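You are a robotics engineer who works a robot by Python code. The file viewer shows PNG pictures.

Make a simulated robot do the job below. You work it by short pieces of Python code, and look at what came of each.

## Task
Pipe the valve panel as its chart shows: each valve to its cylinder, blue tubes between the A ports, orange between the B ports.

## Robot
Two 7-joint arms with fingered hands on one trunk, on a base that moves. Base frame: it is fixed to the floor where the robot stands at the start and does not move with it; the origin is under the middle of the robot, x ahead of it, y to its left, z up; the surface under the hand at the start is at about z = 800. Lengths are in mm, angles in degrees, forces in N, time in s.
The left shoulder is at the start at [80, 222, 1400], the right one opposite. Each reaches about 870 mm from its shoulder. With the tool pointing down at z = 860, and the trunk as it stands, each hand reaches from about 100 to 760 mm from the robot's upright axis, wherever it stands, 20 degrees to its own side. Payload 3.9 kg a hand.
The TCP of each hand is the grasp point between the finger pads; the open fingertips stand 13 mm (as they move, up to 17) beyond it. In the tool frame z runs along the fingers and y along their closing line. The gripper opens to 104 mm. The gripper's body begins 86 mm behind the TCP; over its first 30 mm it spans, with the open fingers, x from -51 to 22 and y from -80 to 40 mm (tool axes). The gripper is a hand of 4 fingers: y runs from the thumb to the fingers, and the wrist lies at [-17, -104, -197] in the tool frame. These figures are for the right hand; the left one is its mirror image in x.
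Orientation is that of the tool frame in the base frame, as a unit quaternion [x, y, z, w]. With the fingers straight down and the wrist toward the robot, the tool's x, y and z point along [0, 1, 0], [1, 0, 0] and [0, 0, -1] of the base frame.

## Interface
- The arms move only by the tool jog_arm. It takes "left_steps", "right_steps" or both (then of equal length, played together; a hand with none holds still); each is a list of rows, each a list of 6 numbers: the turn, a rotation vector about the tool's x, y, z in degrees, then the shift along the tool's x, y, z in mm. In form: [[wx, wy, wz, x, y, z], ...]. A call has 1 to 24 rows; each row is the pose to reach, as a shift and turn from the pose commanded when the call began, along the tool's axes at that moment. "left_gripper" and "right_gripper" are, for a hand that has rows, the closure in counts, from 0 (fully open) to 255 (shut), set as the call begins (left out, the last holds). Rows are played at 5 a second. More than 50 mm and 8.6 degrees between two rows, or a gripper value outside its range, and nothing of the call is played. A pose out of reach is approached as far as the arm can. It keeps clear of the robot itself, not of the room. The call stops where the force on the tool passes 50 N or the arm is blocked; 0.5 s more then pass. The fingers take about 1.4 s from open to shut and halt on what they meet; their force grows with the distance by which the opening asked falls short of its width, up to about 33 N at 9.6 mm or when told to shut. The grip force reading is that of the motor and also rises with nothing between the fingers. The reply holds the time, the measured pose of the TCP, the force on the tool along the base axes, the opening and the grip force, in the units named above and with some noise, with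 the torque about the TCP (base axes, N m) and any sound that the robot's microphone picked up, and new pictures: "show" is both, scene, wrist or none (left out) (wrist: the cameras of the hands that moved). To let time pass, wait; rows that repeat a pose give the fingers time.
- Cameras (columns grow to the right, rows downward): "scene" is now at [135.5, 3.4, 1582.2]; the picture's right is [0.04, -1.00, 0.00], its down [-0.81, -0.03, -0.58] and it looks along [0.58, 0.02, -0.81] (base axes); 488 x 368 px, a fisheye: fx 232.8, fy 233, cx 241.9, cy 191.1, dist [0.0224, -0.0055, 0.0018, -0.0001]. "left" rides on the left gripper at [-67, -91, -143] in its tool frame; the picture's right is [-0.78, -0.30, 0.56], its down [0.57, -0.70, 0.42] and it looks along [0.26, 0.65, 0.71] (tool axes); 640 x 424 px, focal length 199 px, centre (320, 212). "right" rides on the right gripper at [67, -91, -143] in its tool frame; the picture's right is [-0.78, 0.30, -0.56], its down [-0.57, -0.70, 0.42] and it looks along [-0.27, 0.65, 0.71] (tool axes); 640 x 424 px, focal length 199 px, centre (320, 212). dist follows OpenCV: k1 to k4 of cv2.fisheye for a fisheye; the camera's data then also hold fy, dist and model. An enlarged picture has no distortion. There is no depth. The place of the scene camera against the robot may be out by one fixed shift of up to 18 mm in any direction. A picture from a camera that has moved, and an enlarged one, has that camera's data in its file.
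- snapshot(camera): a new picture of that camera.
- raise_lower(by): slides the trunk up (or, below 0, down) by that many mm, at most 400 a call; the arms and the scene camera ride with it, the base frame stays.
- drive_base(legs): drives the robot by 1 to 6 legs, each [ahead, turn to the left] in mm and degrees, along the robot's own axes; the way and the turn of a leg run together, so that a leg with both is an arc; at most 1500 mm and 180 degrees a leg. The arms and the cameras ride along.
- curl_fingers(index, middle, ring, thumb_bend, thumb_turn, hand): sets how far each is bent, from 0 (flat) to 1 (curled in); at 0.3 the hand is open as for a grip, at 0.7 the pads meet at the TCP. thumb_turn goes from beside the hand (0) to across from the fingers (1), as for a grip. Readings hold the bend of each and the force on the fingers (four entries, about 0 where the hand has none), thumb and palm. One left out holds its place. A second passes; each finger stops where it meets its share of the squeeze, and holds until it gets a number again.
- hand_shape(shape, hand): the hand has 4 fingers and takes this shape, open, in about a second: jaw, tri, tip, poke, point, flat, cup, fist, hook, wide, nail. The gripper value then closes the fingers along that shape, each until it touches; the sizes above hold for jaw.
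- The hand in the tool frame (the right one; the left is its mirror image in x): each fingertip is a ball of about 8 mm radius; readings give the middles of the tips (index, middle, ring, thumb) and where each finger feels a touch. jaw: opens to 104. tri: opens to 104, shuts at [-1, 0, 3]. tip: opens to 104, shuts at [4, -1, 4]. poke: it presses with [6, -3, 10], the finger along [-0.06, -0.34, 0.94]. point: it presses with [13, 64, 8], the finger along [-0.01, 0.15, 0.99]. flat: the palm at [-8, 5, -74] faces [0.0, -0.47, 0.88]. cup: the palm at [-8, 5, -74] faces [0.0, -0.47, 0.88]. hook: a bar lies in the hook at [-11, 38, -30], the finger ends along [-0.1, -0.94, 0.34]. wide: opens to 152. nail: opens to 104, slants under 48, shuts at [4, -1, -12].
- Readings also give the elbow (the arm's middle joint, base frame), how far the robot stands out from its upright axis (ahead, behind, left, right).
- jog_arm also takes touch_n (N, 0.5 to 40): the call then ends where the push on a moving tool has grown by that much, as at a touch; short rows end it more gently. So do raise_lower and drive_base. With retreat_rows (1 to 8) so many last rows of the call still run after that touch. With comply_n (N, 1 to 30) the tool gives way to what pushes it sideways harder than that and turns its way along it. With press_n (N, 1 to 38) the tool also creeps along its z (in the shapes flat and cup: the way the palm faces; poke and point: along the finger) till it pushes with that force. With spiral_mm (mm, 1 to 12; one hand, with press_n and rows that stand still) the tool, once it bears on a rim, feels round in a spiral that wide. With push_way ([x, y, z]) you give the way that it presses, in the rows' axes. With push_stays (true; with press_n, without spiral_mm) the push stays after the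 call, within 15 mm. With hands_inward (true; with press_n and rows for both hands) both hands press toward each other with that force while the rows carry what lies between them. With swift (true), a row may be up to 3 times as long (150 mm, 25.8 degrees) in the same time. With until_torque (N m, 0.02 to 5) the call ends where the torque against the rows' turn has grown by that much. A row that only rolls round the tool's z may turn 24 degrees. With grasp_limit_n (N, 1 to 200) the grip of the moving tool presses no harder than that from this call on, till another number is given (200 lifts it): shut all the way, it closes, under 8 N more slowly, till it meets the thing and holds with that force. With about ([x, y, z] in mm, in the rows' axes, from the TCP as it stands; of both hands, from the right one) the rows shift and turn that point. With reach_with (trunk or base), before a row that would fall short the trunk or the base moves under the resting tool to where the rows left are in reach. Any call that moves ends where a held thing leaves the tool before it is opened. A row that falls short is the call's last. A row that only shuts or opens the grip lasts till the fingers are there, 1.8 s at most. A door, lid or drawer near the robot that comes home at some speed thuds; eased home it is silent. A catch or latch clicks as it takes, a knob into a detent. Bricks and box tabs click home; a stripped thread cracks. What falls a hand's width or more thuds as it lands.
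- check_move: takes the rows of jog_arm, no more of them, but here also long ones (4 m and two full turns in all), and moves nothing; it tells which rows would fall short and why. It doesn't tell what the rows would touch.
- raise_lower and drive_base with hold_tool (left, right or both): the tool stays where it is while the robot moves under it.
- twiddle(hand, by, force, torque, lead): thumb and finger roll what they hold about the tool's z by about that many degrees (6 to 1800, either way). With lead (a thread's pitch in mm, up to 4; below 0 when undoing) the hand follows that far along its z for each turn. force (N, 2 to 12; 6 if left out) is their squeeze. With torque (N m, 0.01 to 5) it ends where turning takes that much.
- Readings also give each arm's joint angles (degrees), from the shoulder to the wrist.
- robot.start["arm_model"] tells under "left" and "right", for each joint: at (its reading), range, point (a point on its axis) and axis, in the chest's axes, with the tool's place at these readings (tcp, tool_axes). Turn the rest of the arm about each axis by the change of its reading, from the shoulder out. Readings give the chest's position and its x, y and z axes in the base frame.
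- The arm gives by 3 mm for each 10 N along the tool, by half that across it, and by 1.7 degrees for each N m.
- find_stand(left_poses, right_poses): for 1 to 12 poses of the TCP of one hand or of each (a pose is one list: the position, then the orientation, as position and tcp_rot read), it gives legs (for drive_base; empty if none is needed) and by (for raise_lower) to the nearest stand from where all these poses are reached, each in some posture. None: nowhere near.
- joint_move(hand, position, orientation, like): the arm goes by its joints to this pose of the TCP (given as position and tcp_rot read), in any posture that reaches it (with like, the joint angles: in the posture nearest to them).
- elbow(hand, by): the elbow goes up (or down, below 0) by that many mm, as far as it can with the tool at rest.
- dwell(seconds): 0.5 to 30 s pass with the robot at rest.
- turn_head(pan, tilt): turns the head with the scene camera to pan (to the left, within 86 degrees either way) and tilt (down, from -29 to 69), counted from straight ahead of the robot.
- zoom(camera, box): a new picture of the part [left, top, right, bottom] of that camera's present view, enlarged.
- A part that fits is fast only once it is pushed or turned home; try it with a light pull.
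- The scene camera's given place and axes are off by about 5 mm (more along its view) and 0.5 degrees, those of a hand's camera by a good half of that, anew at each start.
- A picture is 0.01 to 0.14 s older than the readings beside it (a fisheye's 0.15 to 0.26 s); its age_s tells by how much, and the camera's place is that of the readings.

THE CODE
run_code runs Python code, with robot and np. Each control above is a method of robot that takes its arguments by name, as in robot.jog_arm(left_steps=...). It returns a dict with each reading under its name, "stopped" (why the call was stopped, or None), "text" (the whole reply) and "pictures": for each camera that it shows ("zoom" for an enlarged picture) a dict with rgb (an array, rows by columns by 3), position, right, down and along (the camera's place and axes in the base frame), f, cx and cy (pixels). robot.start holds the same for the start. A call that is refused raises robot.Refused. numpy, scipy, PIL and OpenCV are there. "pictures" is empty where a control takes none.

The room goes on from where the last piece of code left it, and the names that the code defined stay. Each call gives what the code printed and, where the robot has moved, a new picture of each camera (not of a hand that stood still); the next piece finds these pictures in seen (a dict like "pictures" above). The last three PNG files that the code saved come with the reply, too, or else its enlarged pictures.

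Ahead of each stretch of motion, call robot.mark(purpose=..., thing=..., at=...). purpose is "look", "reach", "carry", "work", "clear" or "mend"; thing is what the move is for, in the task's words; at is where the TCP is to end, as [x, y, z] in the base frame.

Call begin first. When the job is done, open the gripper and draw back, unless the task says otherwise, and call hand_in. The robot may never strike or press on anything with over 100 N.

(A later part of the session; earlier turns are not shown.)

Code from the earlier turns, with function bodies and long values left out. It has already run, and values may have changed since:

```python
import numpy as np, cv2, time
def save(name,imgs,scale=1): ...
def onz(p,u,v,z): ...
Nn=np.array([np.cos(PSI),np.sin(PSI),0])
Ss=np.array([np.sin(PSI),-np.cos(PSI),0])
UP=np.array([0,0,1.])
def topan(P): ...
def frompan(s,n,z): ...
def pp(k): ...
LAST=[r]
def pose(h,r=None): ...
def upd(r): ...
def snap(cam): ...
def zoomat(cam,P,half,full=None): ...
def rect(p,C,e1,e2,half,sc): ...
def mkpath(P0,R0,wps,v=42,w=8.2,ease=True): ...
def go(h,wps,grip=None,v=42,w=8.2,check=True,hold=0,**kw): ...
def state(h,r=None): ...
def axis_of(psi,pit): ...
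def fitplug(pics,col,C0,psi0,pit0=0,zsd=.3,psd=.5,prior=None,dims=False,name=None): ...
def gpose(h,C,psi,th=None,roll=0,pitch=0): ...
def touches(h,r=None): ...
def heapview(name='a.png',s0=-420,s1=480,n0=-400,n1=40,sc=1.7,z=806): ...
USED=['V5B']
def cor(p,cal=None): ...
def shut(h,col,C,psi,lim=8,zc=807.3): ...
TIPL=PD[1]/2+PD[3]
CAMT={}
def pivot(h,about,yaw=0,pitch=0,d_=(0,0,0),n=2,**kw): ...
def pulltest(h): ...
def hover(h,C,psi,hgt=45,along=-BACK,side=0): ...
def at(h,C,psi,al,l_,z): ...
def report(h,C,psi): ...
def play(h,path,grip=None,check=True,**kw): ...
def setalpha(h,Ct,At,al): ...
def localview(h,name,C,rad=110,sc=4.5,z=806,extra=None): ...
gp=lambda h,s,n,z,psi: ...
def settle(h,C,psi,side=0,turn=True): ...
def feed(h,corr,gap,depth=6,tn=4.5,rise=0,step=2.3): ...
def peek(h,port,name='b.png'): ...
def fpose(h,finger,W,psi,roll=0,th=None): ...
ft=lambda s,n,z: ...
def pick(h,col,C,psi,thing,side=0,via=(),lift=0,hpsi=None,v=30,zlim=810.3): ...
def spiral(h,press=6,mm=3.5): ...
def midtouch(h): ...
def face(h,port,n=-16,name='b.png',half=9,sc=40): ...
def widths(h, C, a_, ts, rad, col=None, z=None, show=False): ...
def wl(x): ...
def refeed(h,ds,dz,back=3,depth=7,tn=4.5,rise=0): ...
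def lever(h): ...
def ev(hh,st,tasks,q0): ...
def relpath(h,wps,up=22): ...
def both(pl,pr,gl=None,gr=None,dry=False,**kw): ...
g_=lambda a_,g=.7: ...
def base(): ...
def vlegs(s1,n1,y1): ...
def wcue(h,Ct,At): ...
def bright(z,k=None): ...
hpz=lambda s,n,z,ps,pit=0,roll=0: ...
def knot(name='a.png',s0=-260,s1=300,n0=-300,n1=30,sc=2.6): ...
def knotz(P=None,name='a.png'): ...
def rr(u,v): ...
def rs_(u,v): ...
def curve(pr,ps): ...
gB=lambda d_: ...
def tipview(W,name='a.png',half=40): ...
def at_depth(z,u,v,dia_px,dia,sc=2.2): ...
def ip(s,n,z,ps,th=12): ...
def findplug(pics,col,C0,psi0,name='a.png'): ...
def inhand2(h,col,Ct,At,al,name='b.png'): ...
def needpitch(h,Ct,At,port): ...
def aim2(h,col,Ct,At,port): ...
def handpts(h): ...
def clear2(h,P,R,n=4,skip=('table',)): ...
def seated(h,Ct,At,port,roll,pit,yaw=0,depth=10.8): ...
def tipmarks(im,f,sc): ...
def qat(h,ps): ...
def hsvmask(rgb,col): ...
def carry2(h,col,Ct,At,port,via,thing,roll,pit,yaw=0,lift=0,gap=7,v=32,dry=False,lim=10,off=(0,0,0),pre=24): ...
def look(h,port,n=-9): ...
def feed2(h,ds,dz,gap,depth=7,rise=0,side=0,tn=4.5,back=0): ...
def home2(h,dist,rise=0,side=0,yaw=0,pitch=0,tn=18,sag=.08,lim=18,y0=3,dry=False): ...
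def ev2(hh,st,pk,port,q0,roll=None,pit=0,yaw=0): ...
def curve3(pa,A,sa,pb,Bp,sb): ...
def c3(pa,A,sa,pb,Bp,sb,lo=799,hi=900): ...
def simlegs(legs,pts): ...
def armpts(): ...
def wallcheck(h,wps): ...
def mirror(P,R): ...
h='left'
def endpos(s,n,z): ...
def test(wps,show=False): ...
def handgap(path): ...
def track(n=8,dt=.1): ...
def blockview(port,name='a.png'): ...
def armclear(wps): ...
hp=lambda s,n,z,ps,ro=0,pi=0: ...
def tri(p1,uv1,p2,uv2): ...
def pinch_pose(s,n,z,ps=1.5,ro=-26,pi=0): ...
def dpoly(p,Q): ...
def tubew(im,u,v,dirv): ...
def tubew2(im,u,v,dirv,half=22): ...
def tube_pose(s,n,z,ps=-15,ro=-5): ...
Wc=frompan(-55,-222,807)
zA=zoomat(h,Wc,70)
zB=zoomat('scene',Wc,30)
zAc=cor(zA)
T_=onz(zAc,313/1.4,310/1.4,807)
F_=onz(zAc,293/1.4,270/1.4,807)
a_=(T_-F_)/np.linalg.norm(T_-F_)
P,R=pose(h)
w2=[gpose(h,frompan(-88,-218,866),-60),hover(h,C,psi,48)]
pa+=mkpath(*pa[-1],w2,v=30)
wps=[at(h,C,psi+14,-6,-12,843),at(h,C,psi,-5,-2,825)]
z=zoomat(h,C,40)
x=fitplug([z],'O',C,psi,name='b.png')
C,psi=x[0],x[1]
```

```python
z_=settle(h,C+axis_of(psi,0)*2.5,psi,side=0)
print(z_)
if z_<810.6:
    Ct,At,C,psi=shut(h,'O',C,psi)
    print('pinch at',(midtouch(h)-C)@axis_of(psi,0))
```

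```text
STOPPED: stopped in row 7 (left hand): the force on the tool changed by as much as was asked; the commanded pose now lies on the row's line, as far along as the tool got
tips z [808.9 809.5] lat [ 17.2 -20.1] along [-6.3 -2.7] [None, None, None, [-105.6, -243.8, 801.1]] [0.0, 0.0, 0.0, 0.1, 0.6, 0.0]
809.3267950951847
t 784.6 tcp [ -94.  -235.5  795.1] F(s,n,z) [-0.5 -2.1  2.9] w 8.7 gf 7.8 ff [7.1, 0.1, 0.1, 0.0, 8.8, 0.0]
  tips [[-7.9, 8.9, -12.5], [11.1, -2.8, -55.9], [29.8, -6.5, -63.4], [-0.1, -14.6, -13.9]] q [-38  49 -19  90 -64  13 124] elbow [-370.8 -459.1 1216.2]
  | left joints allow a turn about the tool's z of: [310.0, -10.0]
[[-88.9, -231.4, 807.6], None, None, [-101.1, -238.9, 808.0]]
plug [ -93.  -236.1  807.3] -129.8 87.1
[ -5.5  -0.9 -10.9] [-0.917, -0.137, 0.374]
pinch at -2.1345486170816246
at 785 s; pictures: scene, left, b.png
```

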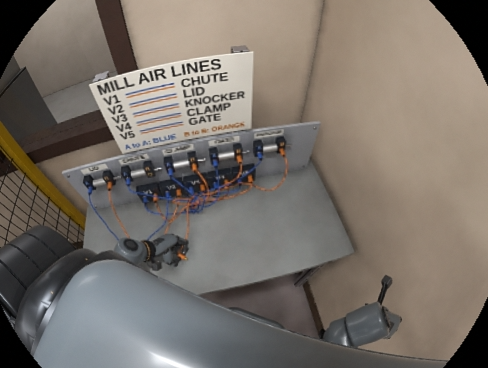

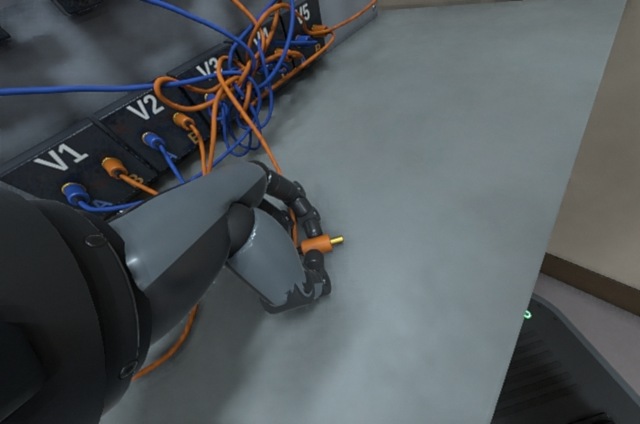

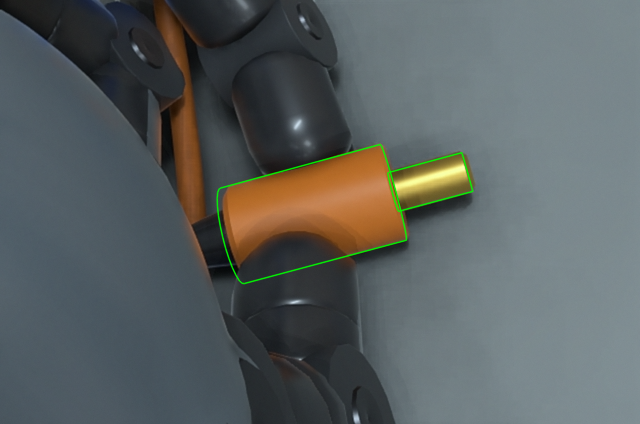

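```python
for roll in(-22,-28):
    for pit,yaw in((3,0),(3,4),(5,6)):
        Pq,Rq=seated(h,Ct,At,'CHB',roll,pit,yaw); print(roll,pit,yaw,clear2(h,Pq,Rq,4),'cam',topan(Pq+Rq@CAMT[h]['position']).round())
via=[(-98,-215,870,-98,.1),(-120,-170,935,-45,.5),(-138,-105,975,-5,1)]
carry2(h,'O',Ct,At,'CHB',via,'orange tube from V1 B to CHUTE B',-25,3,yaw=1.5,lift=14,gap=7,lim=12,off=(0,0,.8),v=30,dry=True)
```

```text
-22 3 0 [(6.2, 'ixdip', 'CHAbar'), (8.9, 'ixdip', 'CHB'), (9.2, 'ixmid', 'CHAbar'), (12.0, 'ixpip', 'CHAbar')] cam [-125.   -1. 1145.]
-22 3 4 [(8.0, 'ixdip', 'CHAbar'), (10.5, 'ixdip', 'CHB'), (10.9, 'thip', 'CHB'), (11.8, 'ixmid', 'CHAbar')] cam [-127.   -0. 1145.]
-22 5 6 [(8.8, 'ixdip', 'CHAbar'), (10.5, 'thip', 'CHB'), (11.2, 'ixdip', 'CHB'), (13.0, 'ixmid', 'CHAbar')] cam [-127.   -5. 1145.]
-28 3 0 [(6.3, 'ixdip', 'CHAbar'), (8.3, 'ixdip', 'CHB'), (9.0, 'ixmid', 'CHAbar'), (11.2, 'thip', 'CHB')] cam [-143.   -1. 1146.]
-28 3 4 [(8.1, 'ixdip', 'CHAbar'), (9.5, 'thip', 'CHB'), (9.9, 'ixdip', 'CHB'), (11.6, 'ixmid', 'CHAbar')] cam [-144.   -1. 1146.]
-28 5 6 [(8.7, 'ixdip', 'CHAbar'), (9.3, 'thip', 'CHB'), (10.5, 'ixdip', 'CHB'), (12.6, 'ixmid', 'CHAbar')] cam [-144.   -7. 1146.]
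rows 20 clear (20.2, 'ixpip', 'CHA') ok
at 785 s; pictures: scene
```

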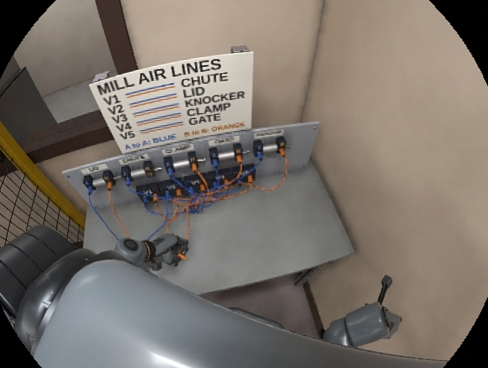

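```python
r=carry2(h,'O',Ct,At,'CHB',via,'orange tube from V1 B to CHUTE B',-25,2,yaw=1.5,lift=14,gap=7,lim=12,off=(0,0,.8),v=30)
if r: look(h,'CHB'); face(h,'CHB',n=-17,name='b.png')
```

```text
rows 20 clear (20.2, 'ixpip', 'CHA') ok
t 789.2 tcp [-132.5  -29.1  965.1] F(s,n,z) [-1.   0.8  0.3] w 5.4 gf 5.2 ff [6.9, 0.1, 0.0, 0.0, 7.0, 0.1]
  tips [[-8.2, 7.7, -10.9], [11.6, -1.7, -57.1], [30.4, -4.8, -62.7], [1.3, -13.9, -12.6]] q [-18  37   1 116  18 -92 154] elbow [-301.5 -407.8 1151.4]
  | left joints allow a turn about the tool's z of: [100.0, -50.0]
port [-139.9   -0.2  975.3] cam [-132.   -12.6 1144.9] view dir (s,z) [0.05, 1.0] midtouch [-136.5  -31.2  977.4] level alpha at n=-7: -1.9, n=-18: 1.8
cam [-132.   -12.6 1144.9] level alpha at n -17 1.5
at 789 s; pictures: scene, left, a.png, b.png
```

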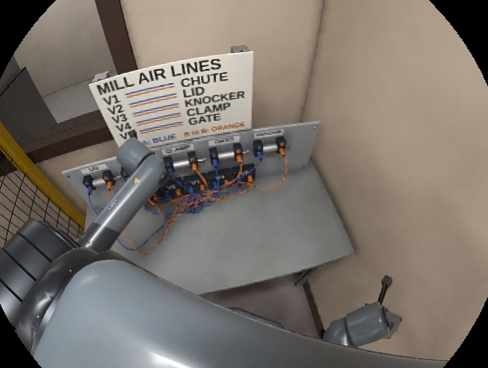

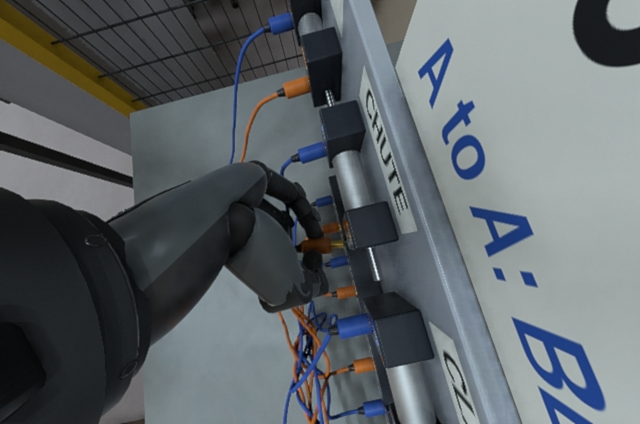

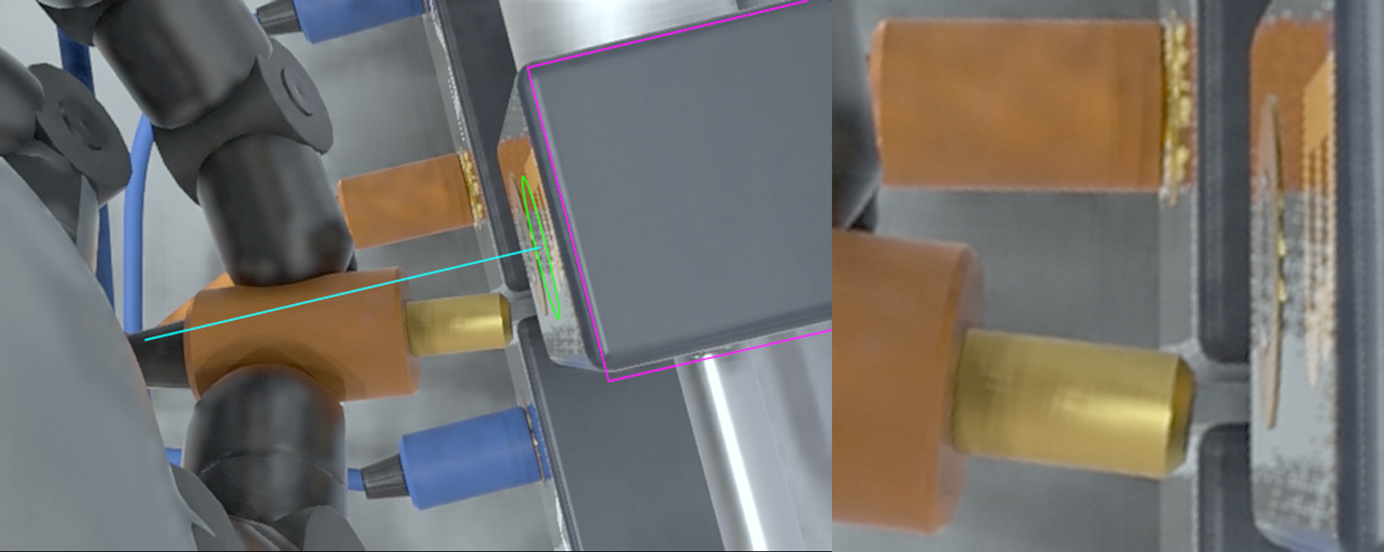

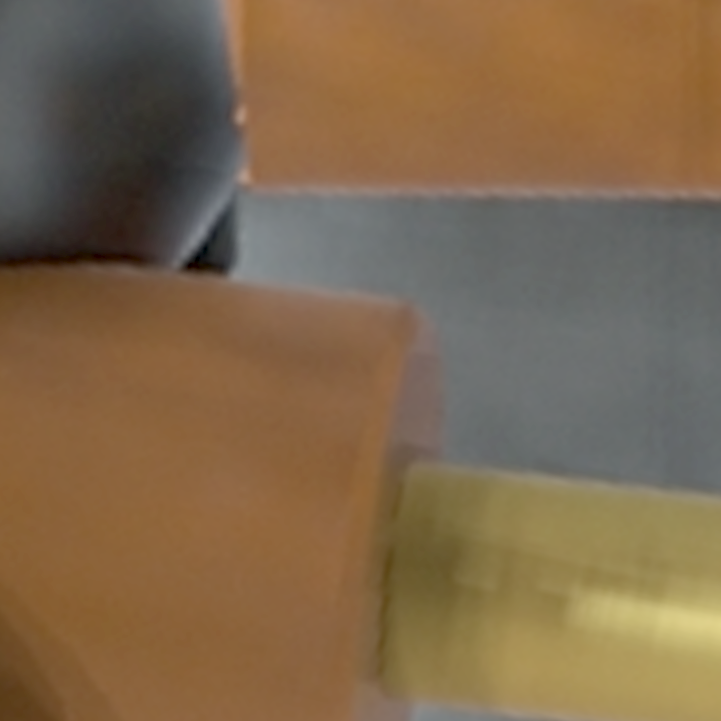

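```python
P,R=pose(h); print('tip by old fit',topan(P+R@(Ct+At*TIPL)))
tip=frompan(-133.1,-5.2,977.5)
robot.mark(purpose='work',thing='orange plug into CHUTE B',at=(P+Nn*15-Ss*4).tolist())
pivot(h,tip,yaw=8,pitch=-1.5,d_=(-7.5,-.5,-1.2),n=3); look(h,'CHB'); face(h,'CHB',n=-16.5,name='b.png')
with np.printoptions(precision=3):
    Cf=pp('CHB')-Nn*16.5-Ss*.5; z2=cor(zoomat(h,Cf,36)); print(widths(h,Cf,Nn,(-5,-1.5),6.93,z=z2),widths(h,Cf,Nn,(3,8),2.95,z=z2))
```

```text
tip by old fit [-138.5   -5.8  976.8]
t 790.3 tcp [-138.2  -29.8  961.7] F(s,n,z) [-0.2 -0.8  0.2] w 5.4 gf 5.3 ff [7.0, 0.1, 0.1, 0.0, 7.1, 0.0]
  tips [[-8.2, 7.7, -10.9], [11.6, -1.7, -57.1], [30.4, -4.8, -62.7], [1.3, -13.9, -12.6]] q [-16  36   1 114  18 -96 161] elbow [-292.9 -399.3 1146.6]
  | left joints allow a turn about the tool's z of: [120.0, -40.0]
moved [-5.7 -0.8 -3.4] [[-148.2, -30.5, 971.2], None, None, [-136.3, -32.6, 976.2]]
port [-139.9   -0.2  975.3] cam [-138.8   -7.9 1141.4] view dir (s,z) [0.01, 1.0] midtouch [-142.3  -31.6  973.7] level alpha at n=-7: -0.3, n=-18: 3.5
cam [-138.8   -7.9 1141.4] level alpha at n -16.5 3.0
(array([0.58, 0.52, 0.52, 0.54]), array([13.704, 13.53 , 13.499, 13.49 ]), np.float64(166.1)) (array([0.7 , 0.72, 0.75, 0.78]), array([5.866, 5.973, 5.964, 5.976]), np.float64(166.1))
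at 790 s; pictures: scene, left, a.png, b.png
```

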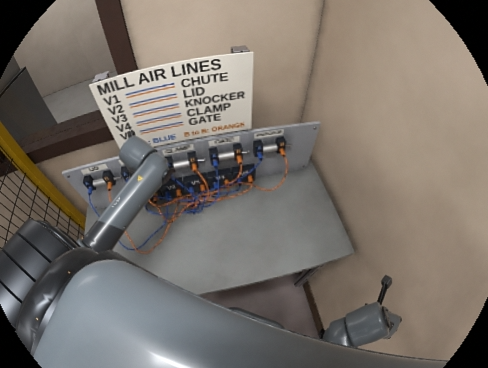

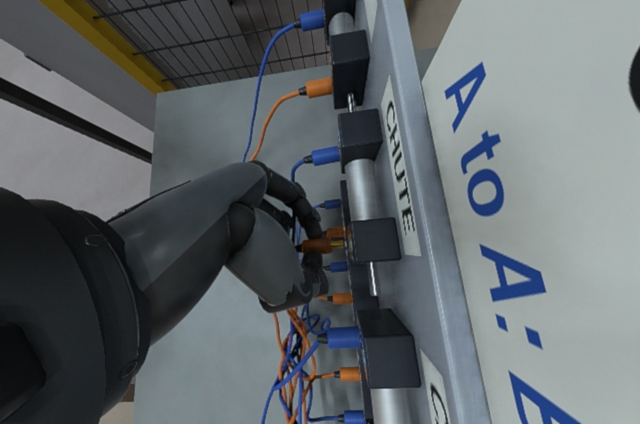

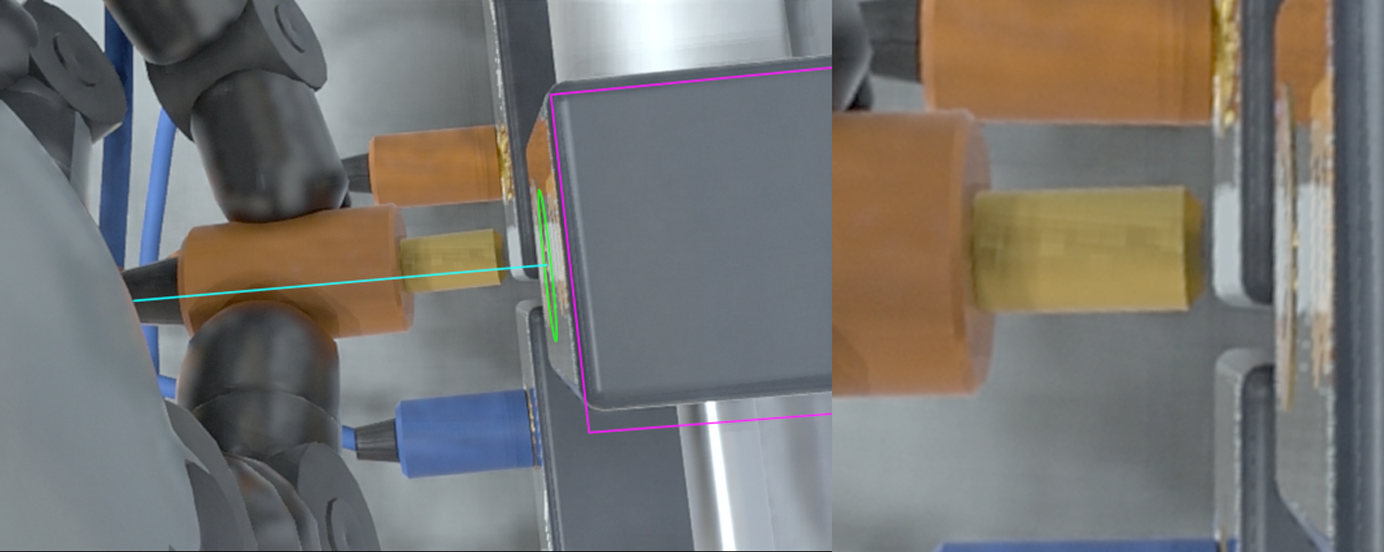

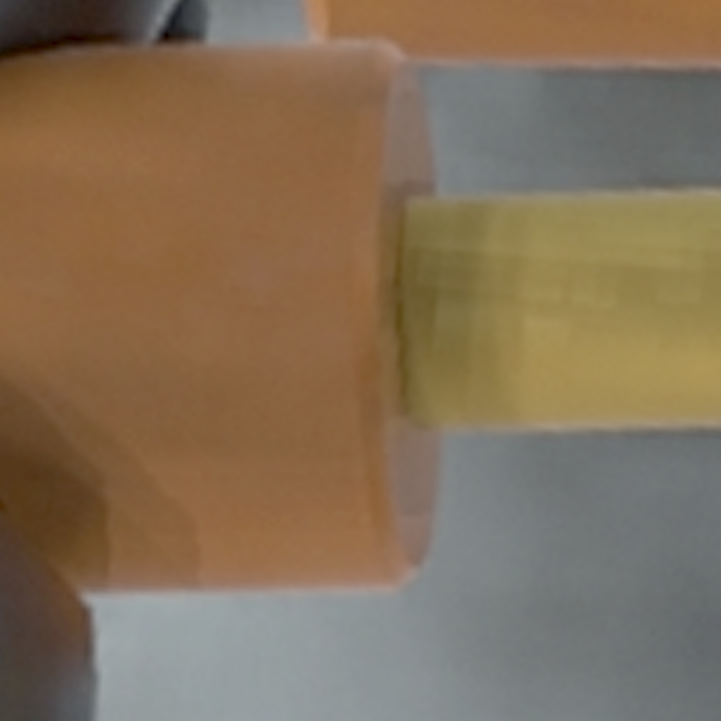

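```python
d_=feed2(h,-.3,-.2,4.1,depth=7,rise=1.0,side=0); print(d_); look(h,'CHB')
```

```text
t 792.0 tcp [-138.6  -21.7  964.3] F(s,n,z) [-0.7 -3.5 -1.1] w 5.3 gf 12.0 ff [9.9, 0.0, 0.1, 0.0, 9.0, 0.0]
  tips [[-8.2, 7.7, -10.9], [11.6, -1.7, -57.1], [30.0, -3.2, -64.5], [1.5, -12.6, -14.2]] q [-14  36   1 113  18 -97 160] elbow [-285.6 -393.1 1145.8]
  | left joints allow a turn about the tool's z of: [120.0, -40.0]
moved [-0.3  8.1  2.6] [[-148.3, -21.8, 973.7], None, None, [-136.7, -24.9, 979.1]]
3.9952342033332986
port [-139.9   -0.2  975.3] cam [-138.8   -0.1 1145.1] view dir (s,z) [0.01, 1.0] midtouch [-142.5  -23.3  976.4] level alpha at n=-7: 2.3, n=-18: 6.0
at 792 s; pictures: scene, left, a.png
```

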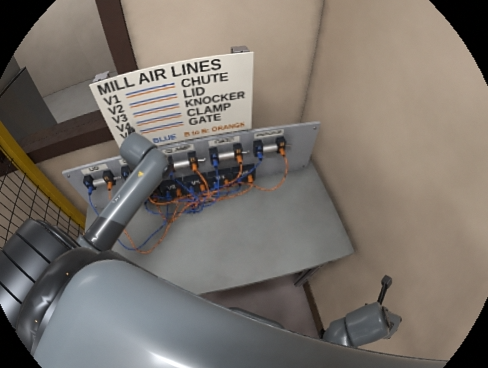

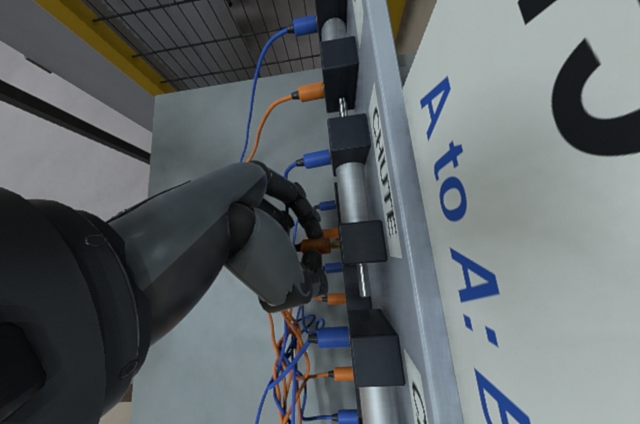

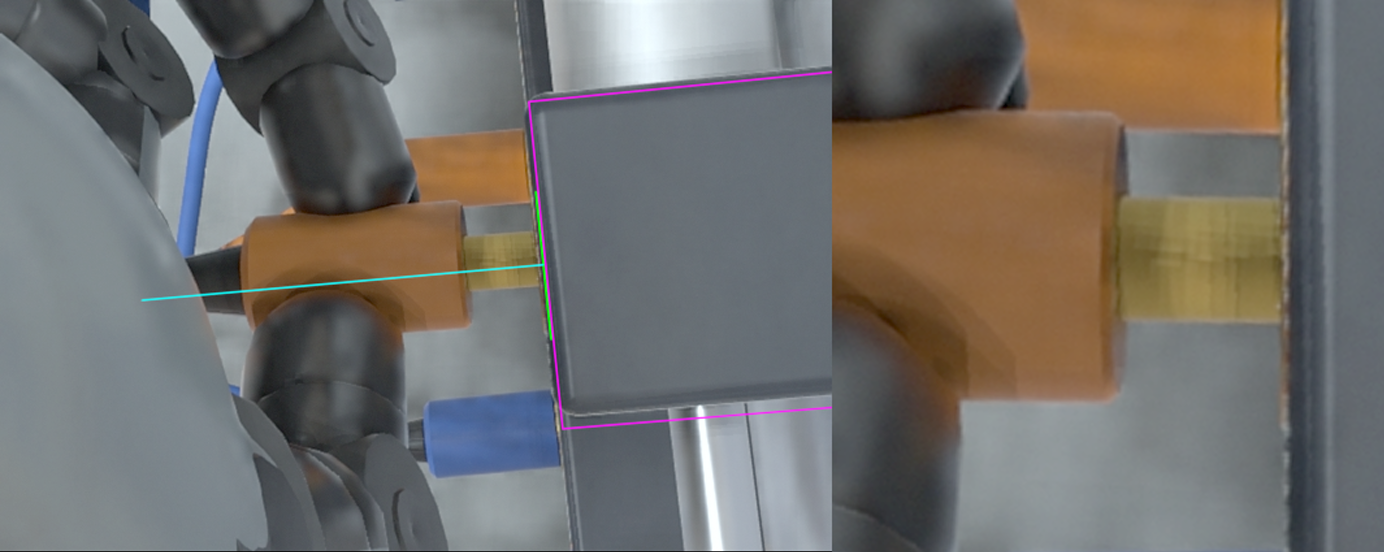

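```python
ok=home2(h,16.5,rise=-.7,side=.6,yaw=4,pitch=1,tn=14,lim=20); print(ok); look(h,'CHB')
```

```text
ok end clear [(5.4, 'thip', 'CHB'), (10.0, 'thmid', 'CHB'), (12.3, 'thip', 'CHArod')]
STOPPED: stopped in row 8 (left hand): the force on the tool changed by as much as was asked; the commanded pose now lies on the row's line, as far along as the tool got
t 794.1 tcp [-138.1  -16.7  963.1] F(s,n,z) [-3.2 -6.6 -1.1] w 4.7 gf 19.9 ff [21.8, 0.0, 0.0, 0.1, 20.2, 0.0]
  tips [[-7.2, 7.4, -11.4], [11.2, -2.5, -57.6], [30.0, -4.9, -64.1], [3.6, -11.1, -14.8]] q [-13  32   3 111  15 -98 160] elbow [-271.7 -394.6 1132.8]
  | left joints allow a turn about the tool's z of: [130.0, -40.0]
  | stopped in row 8 (left hand): the force on the tool changed by as much as was asked; the commanded pose now lies on the row's line, as far along as the tool got
moved [ 0.5  5.  -1.2] turn [ 0.7 -0.4  3.4] [[-148.1, -18.3, 972.6], None, None, [-137.2, -22.4, 978.2]]
F [-3.2 -6.6 -1.1] T [0.07, -0.04, 0.07] acts at (ds,dz) from tcp -11.0 11.0
False
port [-139.9   -0.2  975.3] cam [-140.8    4.  1143.3] view dir (s,z) [-0.01, 1.0] midtouch [-142.7  -20.4  975.4] level alpha at n=-7: 3.8, n=-18: 7.5
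at 794 s; pictures: scene, left, a.png
```

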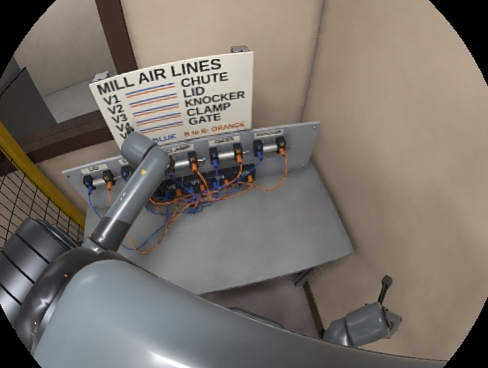

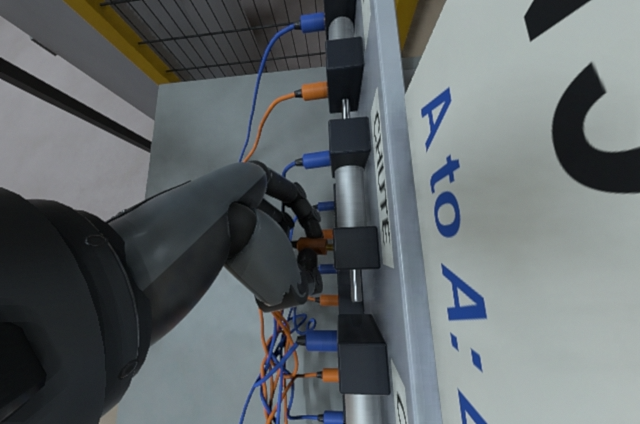

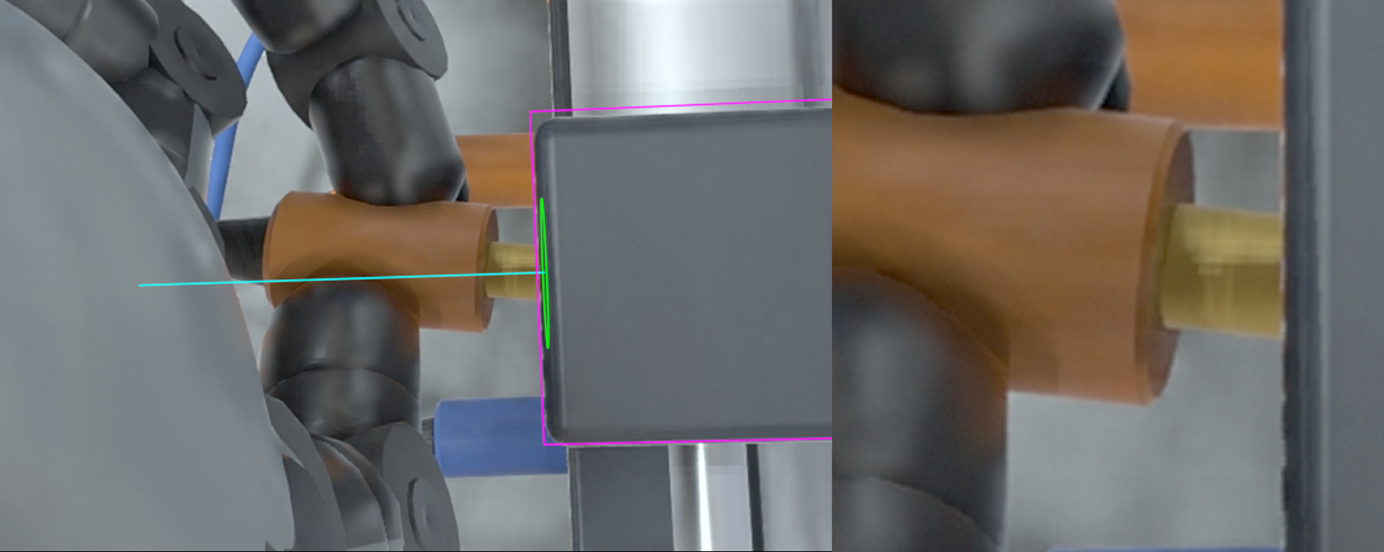

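```python
r=pivot(h,midtouch(h),yaw=5,pitch=0,d_=(2.0,-1.2,0),n=2); look(h,'CHB'); lever(h)
```

```text
t 794.7 tcp [-137.9  -15.7  962.8] F(s,n,z) [-2.6 -5.1 -1.6] w 4.3 gf 20.2 ff [22.3, 0.1, 0.1, 0.0, 19.9, 0.0]
  tips [[-7.2, 7.4, -11.4], [11.2, -2.5, -57.6], [30.0, -4.9, -64.1], [3.6, -11.1, -14.8]] q [ -11   28    4  110   12 -100  162] elbow [-252.4 -392.5 1124.7]
  | left joints allow a turn about the tool's z of: [140.0, -40.0]
moved [ 0.2  1.  -0.3] [[-146.7, -19.2, 971.1], None, None, [-136.1, -20.6, 976.0]]
port [-139.9   -0.2  975.3] cam [-141.6    1.6 1143.5] view dir (s,z) [-0.01, 1.0] midtouch [-141.4  -19.9  973.5] level alpha at n=-7: 2.9, n=-18: 6.7
F [-2.6 -5.1 -1.6] T [0.01, -0.0, 0.04] acts at (ds,dz) from tcp -8.0 2.0
at 795 s; pictures: scene, left, a.png
```

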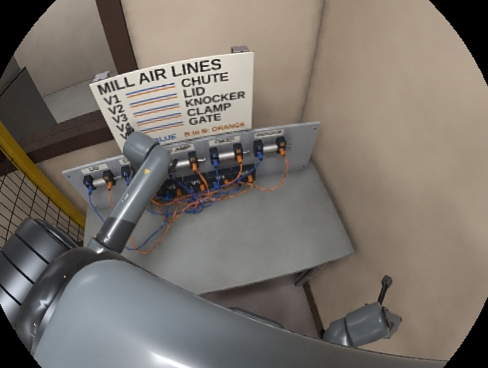

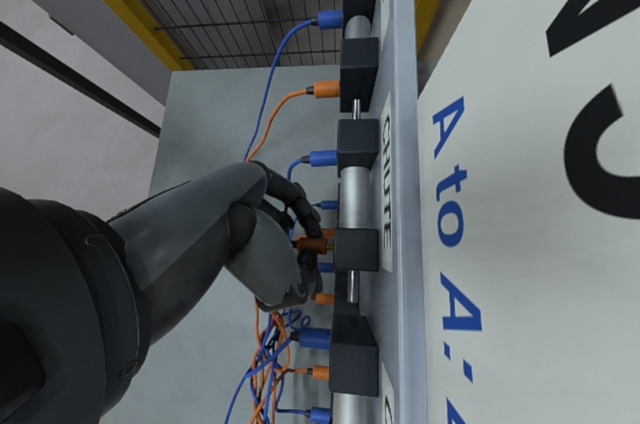

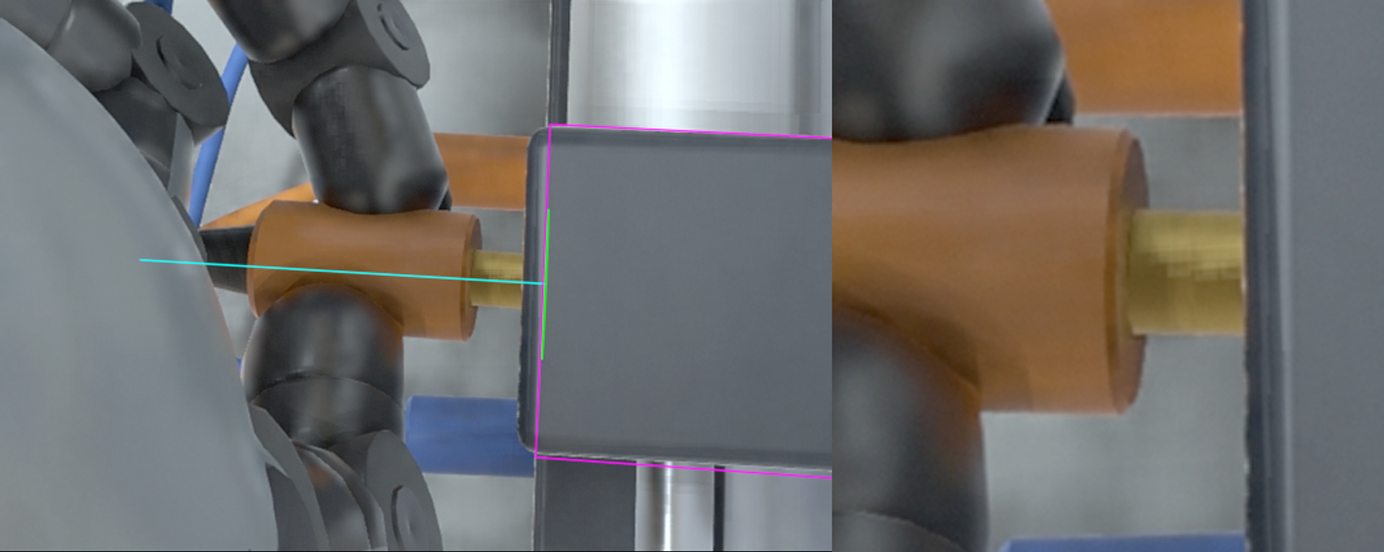

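```python
ok=home2(h,13,rise=.3,side=0,yaw=2,pitch=0,tn=14,lim=20,y0=0); print(ok); look(h,'CHB')
```

```text
ok end clear [(2.1, 'thip', 'CHB'), (5.9, 'thmid', 'CHB'), (7.4, 'thip', 'CHArod')]
t 796.5 tcp [-138.    -8.3  965.6] F(s,n,z) [ -2.6 -16.2  -2. ] w 4.4 gf 19.8 ff [22.0, 0.0, 0.0, 0.0, 20.0, 0.1]
  tips [[-7.2, 7.4, -11.4], [11.2, -2.5, -57.6], [30.0, -4.9, -64.1], [5.1, -9.5, -15.5]] q [  -6   21    8  107    4 -102  157] elbow [-217.  -398.  1108.9]
  | left joints allow a turn about the tool's z of: [150.0, -40.0]
  | heard: snap
moved [-0.1  7.4  2.8] turn [0.1 0.  2.3] [[-147.3, -11.0, 974.3], None, None, [-136.3, -14.3, 977.9]]
F [ -2.6 -16.2  -2. ] T [0.16, -0.03, 0.09] acts at (ds,dz) from tcp -6.0 10.0
True
port [-139.9   -0.2  975.3] cam [-142.    10.2 1144. ] view dir (s,z) [-0.01, 1.0] midtouch [-141.8  -12.7  976.1] level alpha at n=-7: 5.8, n=-18: 9.6
at 796 s; pictures: scene, left, a.png
```

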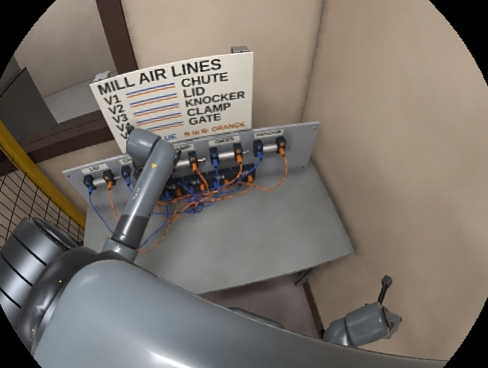

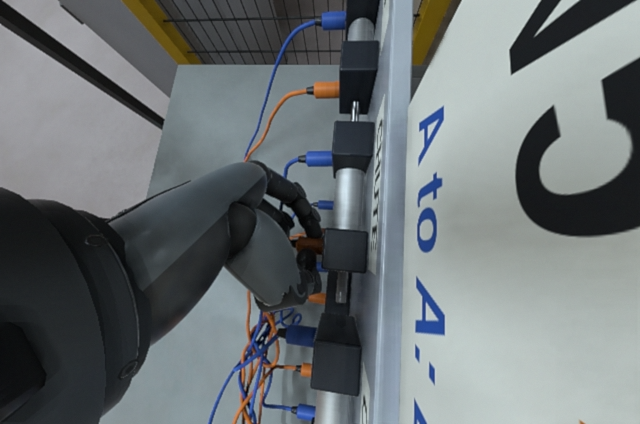

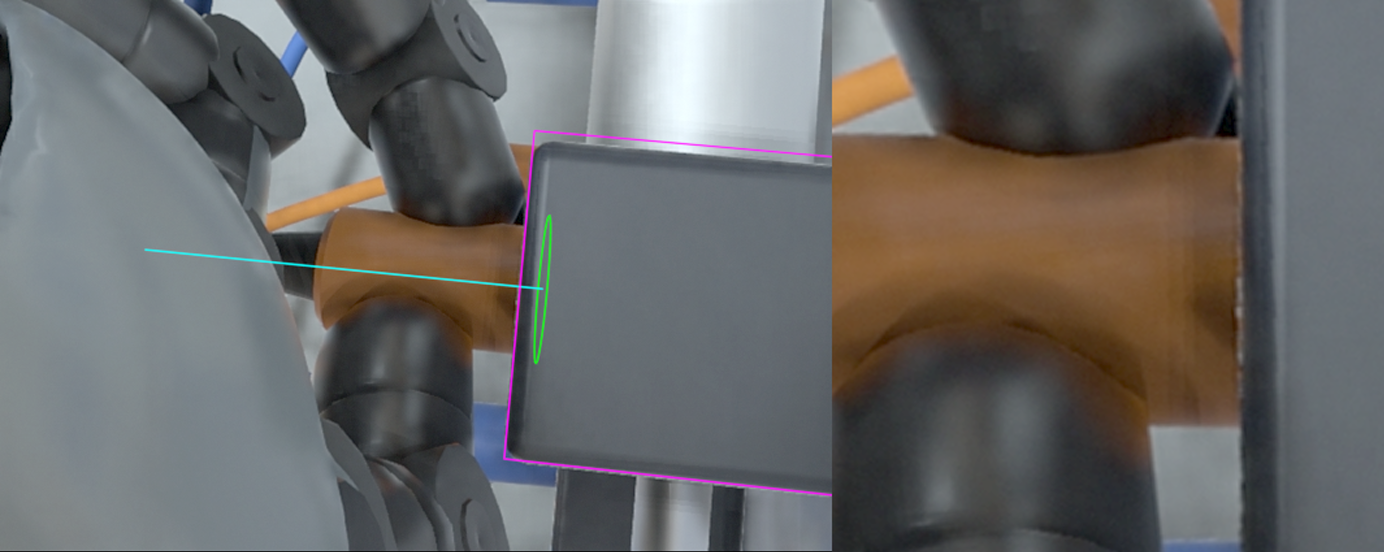

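```python
P,R=pose(h); F=np.array(LAST[0][h+'_ft_force']); d_=Nn*((F@Nn)*.52-3.2)+(F-Nn*(F@Nn))*.35
r=upd(robot.jog_arm(**{h+'_steps':[np.r_[0,0,0,R.T@d_*k].tolist() for k in(.6,1)]})); state(h); m=topan(pose(h)[0])-topan(P); print(m)
F=np.array(r[h+'_ft_force'])
if m[1]>-8 and F@Nn>1:
    USED.append('CHB'); P,R=pose(h)
    rel=[(P+UP*10-Nn*13,R),(P+UP*24-Nn*52,R)]
    w2=[gpose(h,frompan(-190,-150,1000),0,roll=-20),gpose(h,frompan(-290,-230,990),-20,roll=-12)]
    t_=test(rel+w2); print(t_,min(clear2(h,*p,n=1)[0] for p in mkpath(*rel[-1],w2)))
    if t_[2]=='ok':
        robot.mark(purpose='clear',thing='orange plug in CHUTE B',at=w2[-1][0].tolist())
        pa=[(P+UP*2-Nn*1,R)]+mkpath(P,R,rel,v=14,ease=False); pa+=mkpath(*pa[-1],w2,v=36)
        r=play(h,pa,grip=200,check=False); state(h)
        heapview('a.png',s0=-440,s1=400,n0=-240,n1=200,sc=1.85)
```

```text
t 797.3 tcp [-137.1   -9.8  964.5] F(s,n,z) [-2.6  2.3  0. ] w 4.2 gf 20.2 ff [22.4, 0.0, 0.0, 0.0, 20.9, 0.0]
  tips [[-7.2, 7.4, -11.4], [11.2, -2.5, -57.6], [30.0, -4.9, -64.1], [4.9, -11.3, -14.6]] q [  -8   21    8  108    4 -102  157] elbow [-215.4 -401.3 1105.6]
  | left joints allow a turn about the tool's z of: [150.0, -40.0]
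[ 0.9 -1.5 -1.1]
(8, 3.160435580980348, 'ok') (52.6, 'thip', 'CHB')
t 800.6 tcp [-286.8 -230.8  979. ] F(s,n,z) [0.5 0.4 1.1] w 23.6 gf 0.0 ff [0.0, 0.0, 0.0, 0.1, 0.0, 0.0]
  tips [[-8.9, 18.6, -11.5], [10.9, -3.1, -44.4], [29.9, -7.9, -54.2], [0.0, -20.3, -13.9]] q [-63  13  12 140  -1 -75 122] elbow [-296.6 -652.  1231.6]
  | left joints allow a turn about the tool's z of: [30.0, -60.0]
at 801 s; pictures: scene, left, a.png
```

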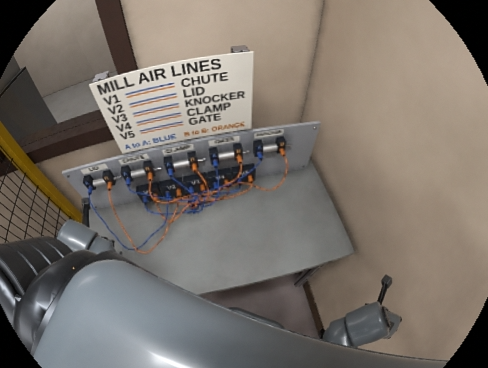

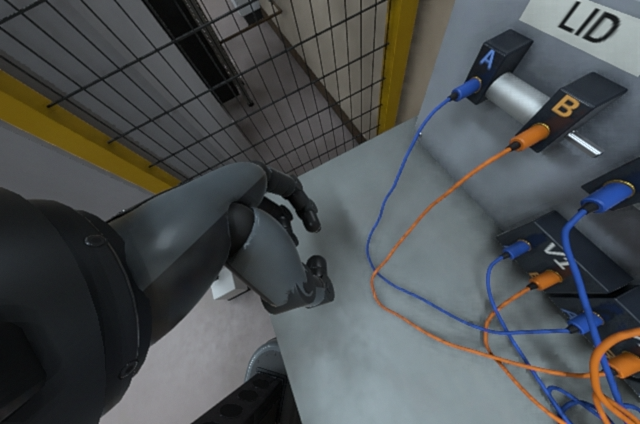

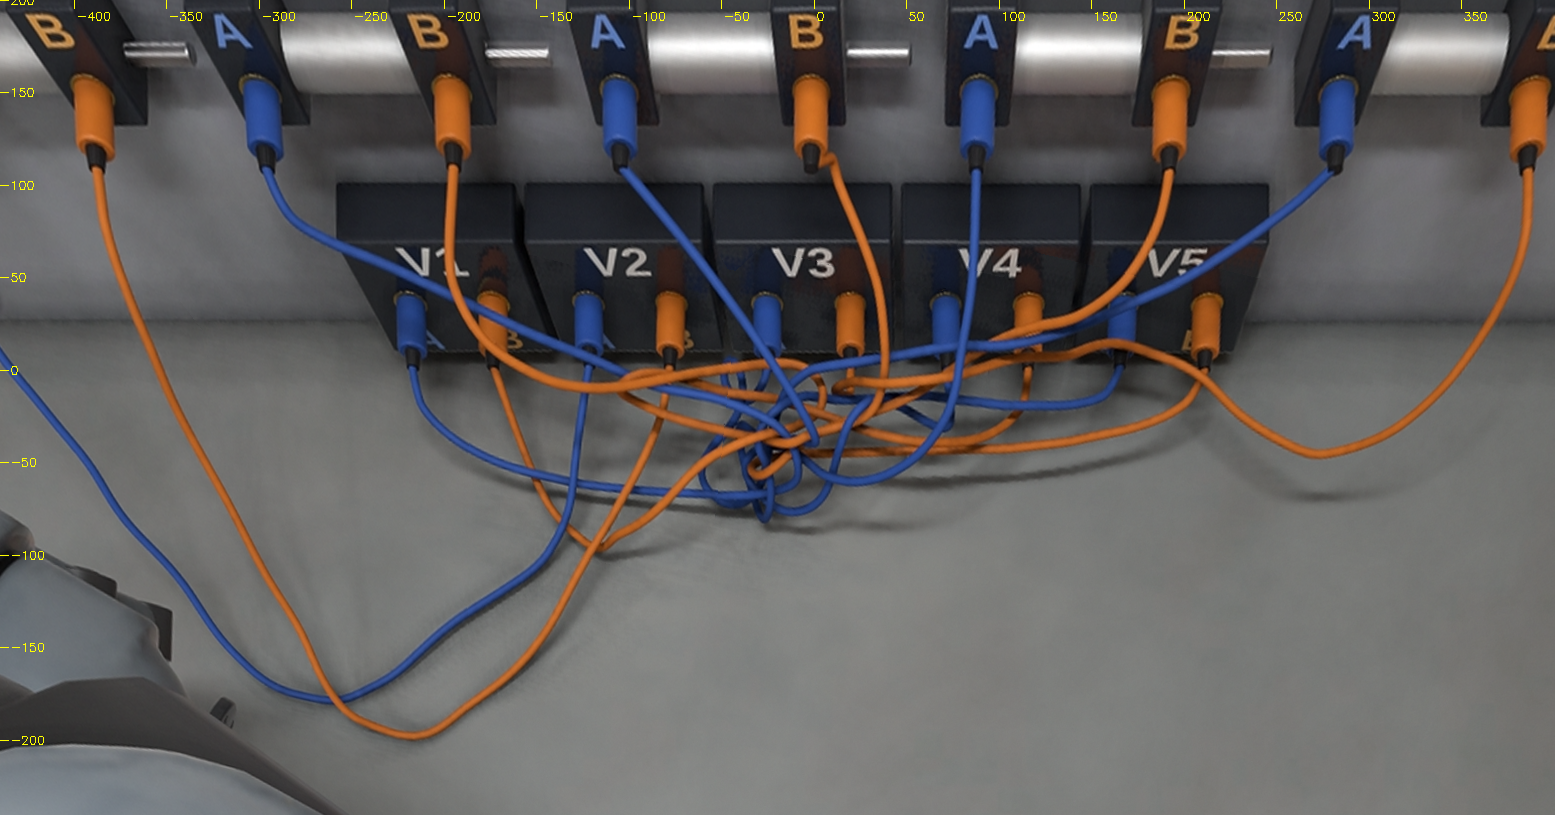

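```python
fs=snap('scene'); rows=[]
for keys in (['LIA','LIB','CHA','CHB','CLA','CLB','GAA','GAB','KNA','KNB'],['V1A','V1B','V2A','V2B','V3A','V3B','V4A','V4B','V5A','V5B']):
    t=[]
    for k in keys:
        zc=cor(zoomat('scene',pp(k)-Nn*12,14,fs)); v_=zc['position']-pp(k); v_-=Nn*(v_@Nn); v_/=np.linalg.norm(v_)
        im=g_(rect(zc,pp(k)-Nn*12,np.cross(Nn,v_),Nn,26,6),.7)[:,81:232].copy(); cv2.putText(im,k,(4,16),0,.55,(255,255,0),1); cv2.line(im,(0,int((26+11.8)*6)),(20,int((26+11.8)*6)),(0,255,0),1); t.append(im)
    rows.append(np.hstack(t))
save('a.png',[np.vstack(rows)])
z=zoomat('scene',frompan(-10,-62,850),21,fs); save('b.png',[g_(z['rgb'],.7)],2.6)
```

```text
at 801 s; pictures: a.png, b.png
```

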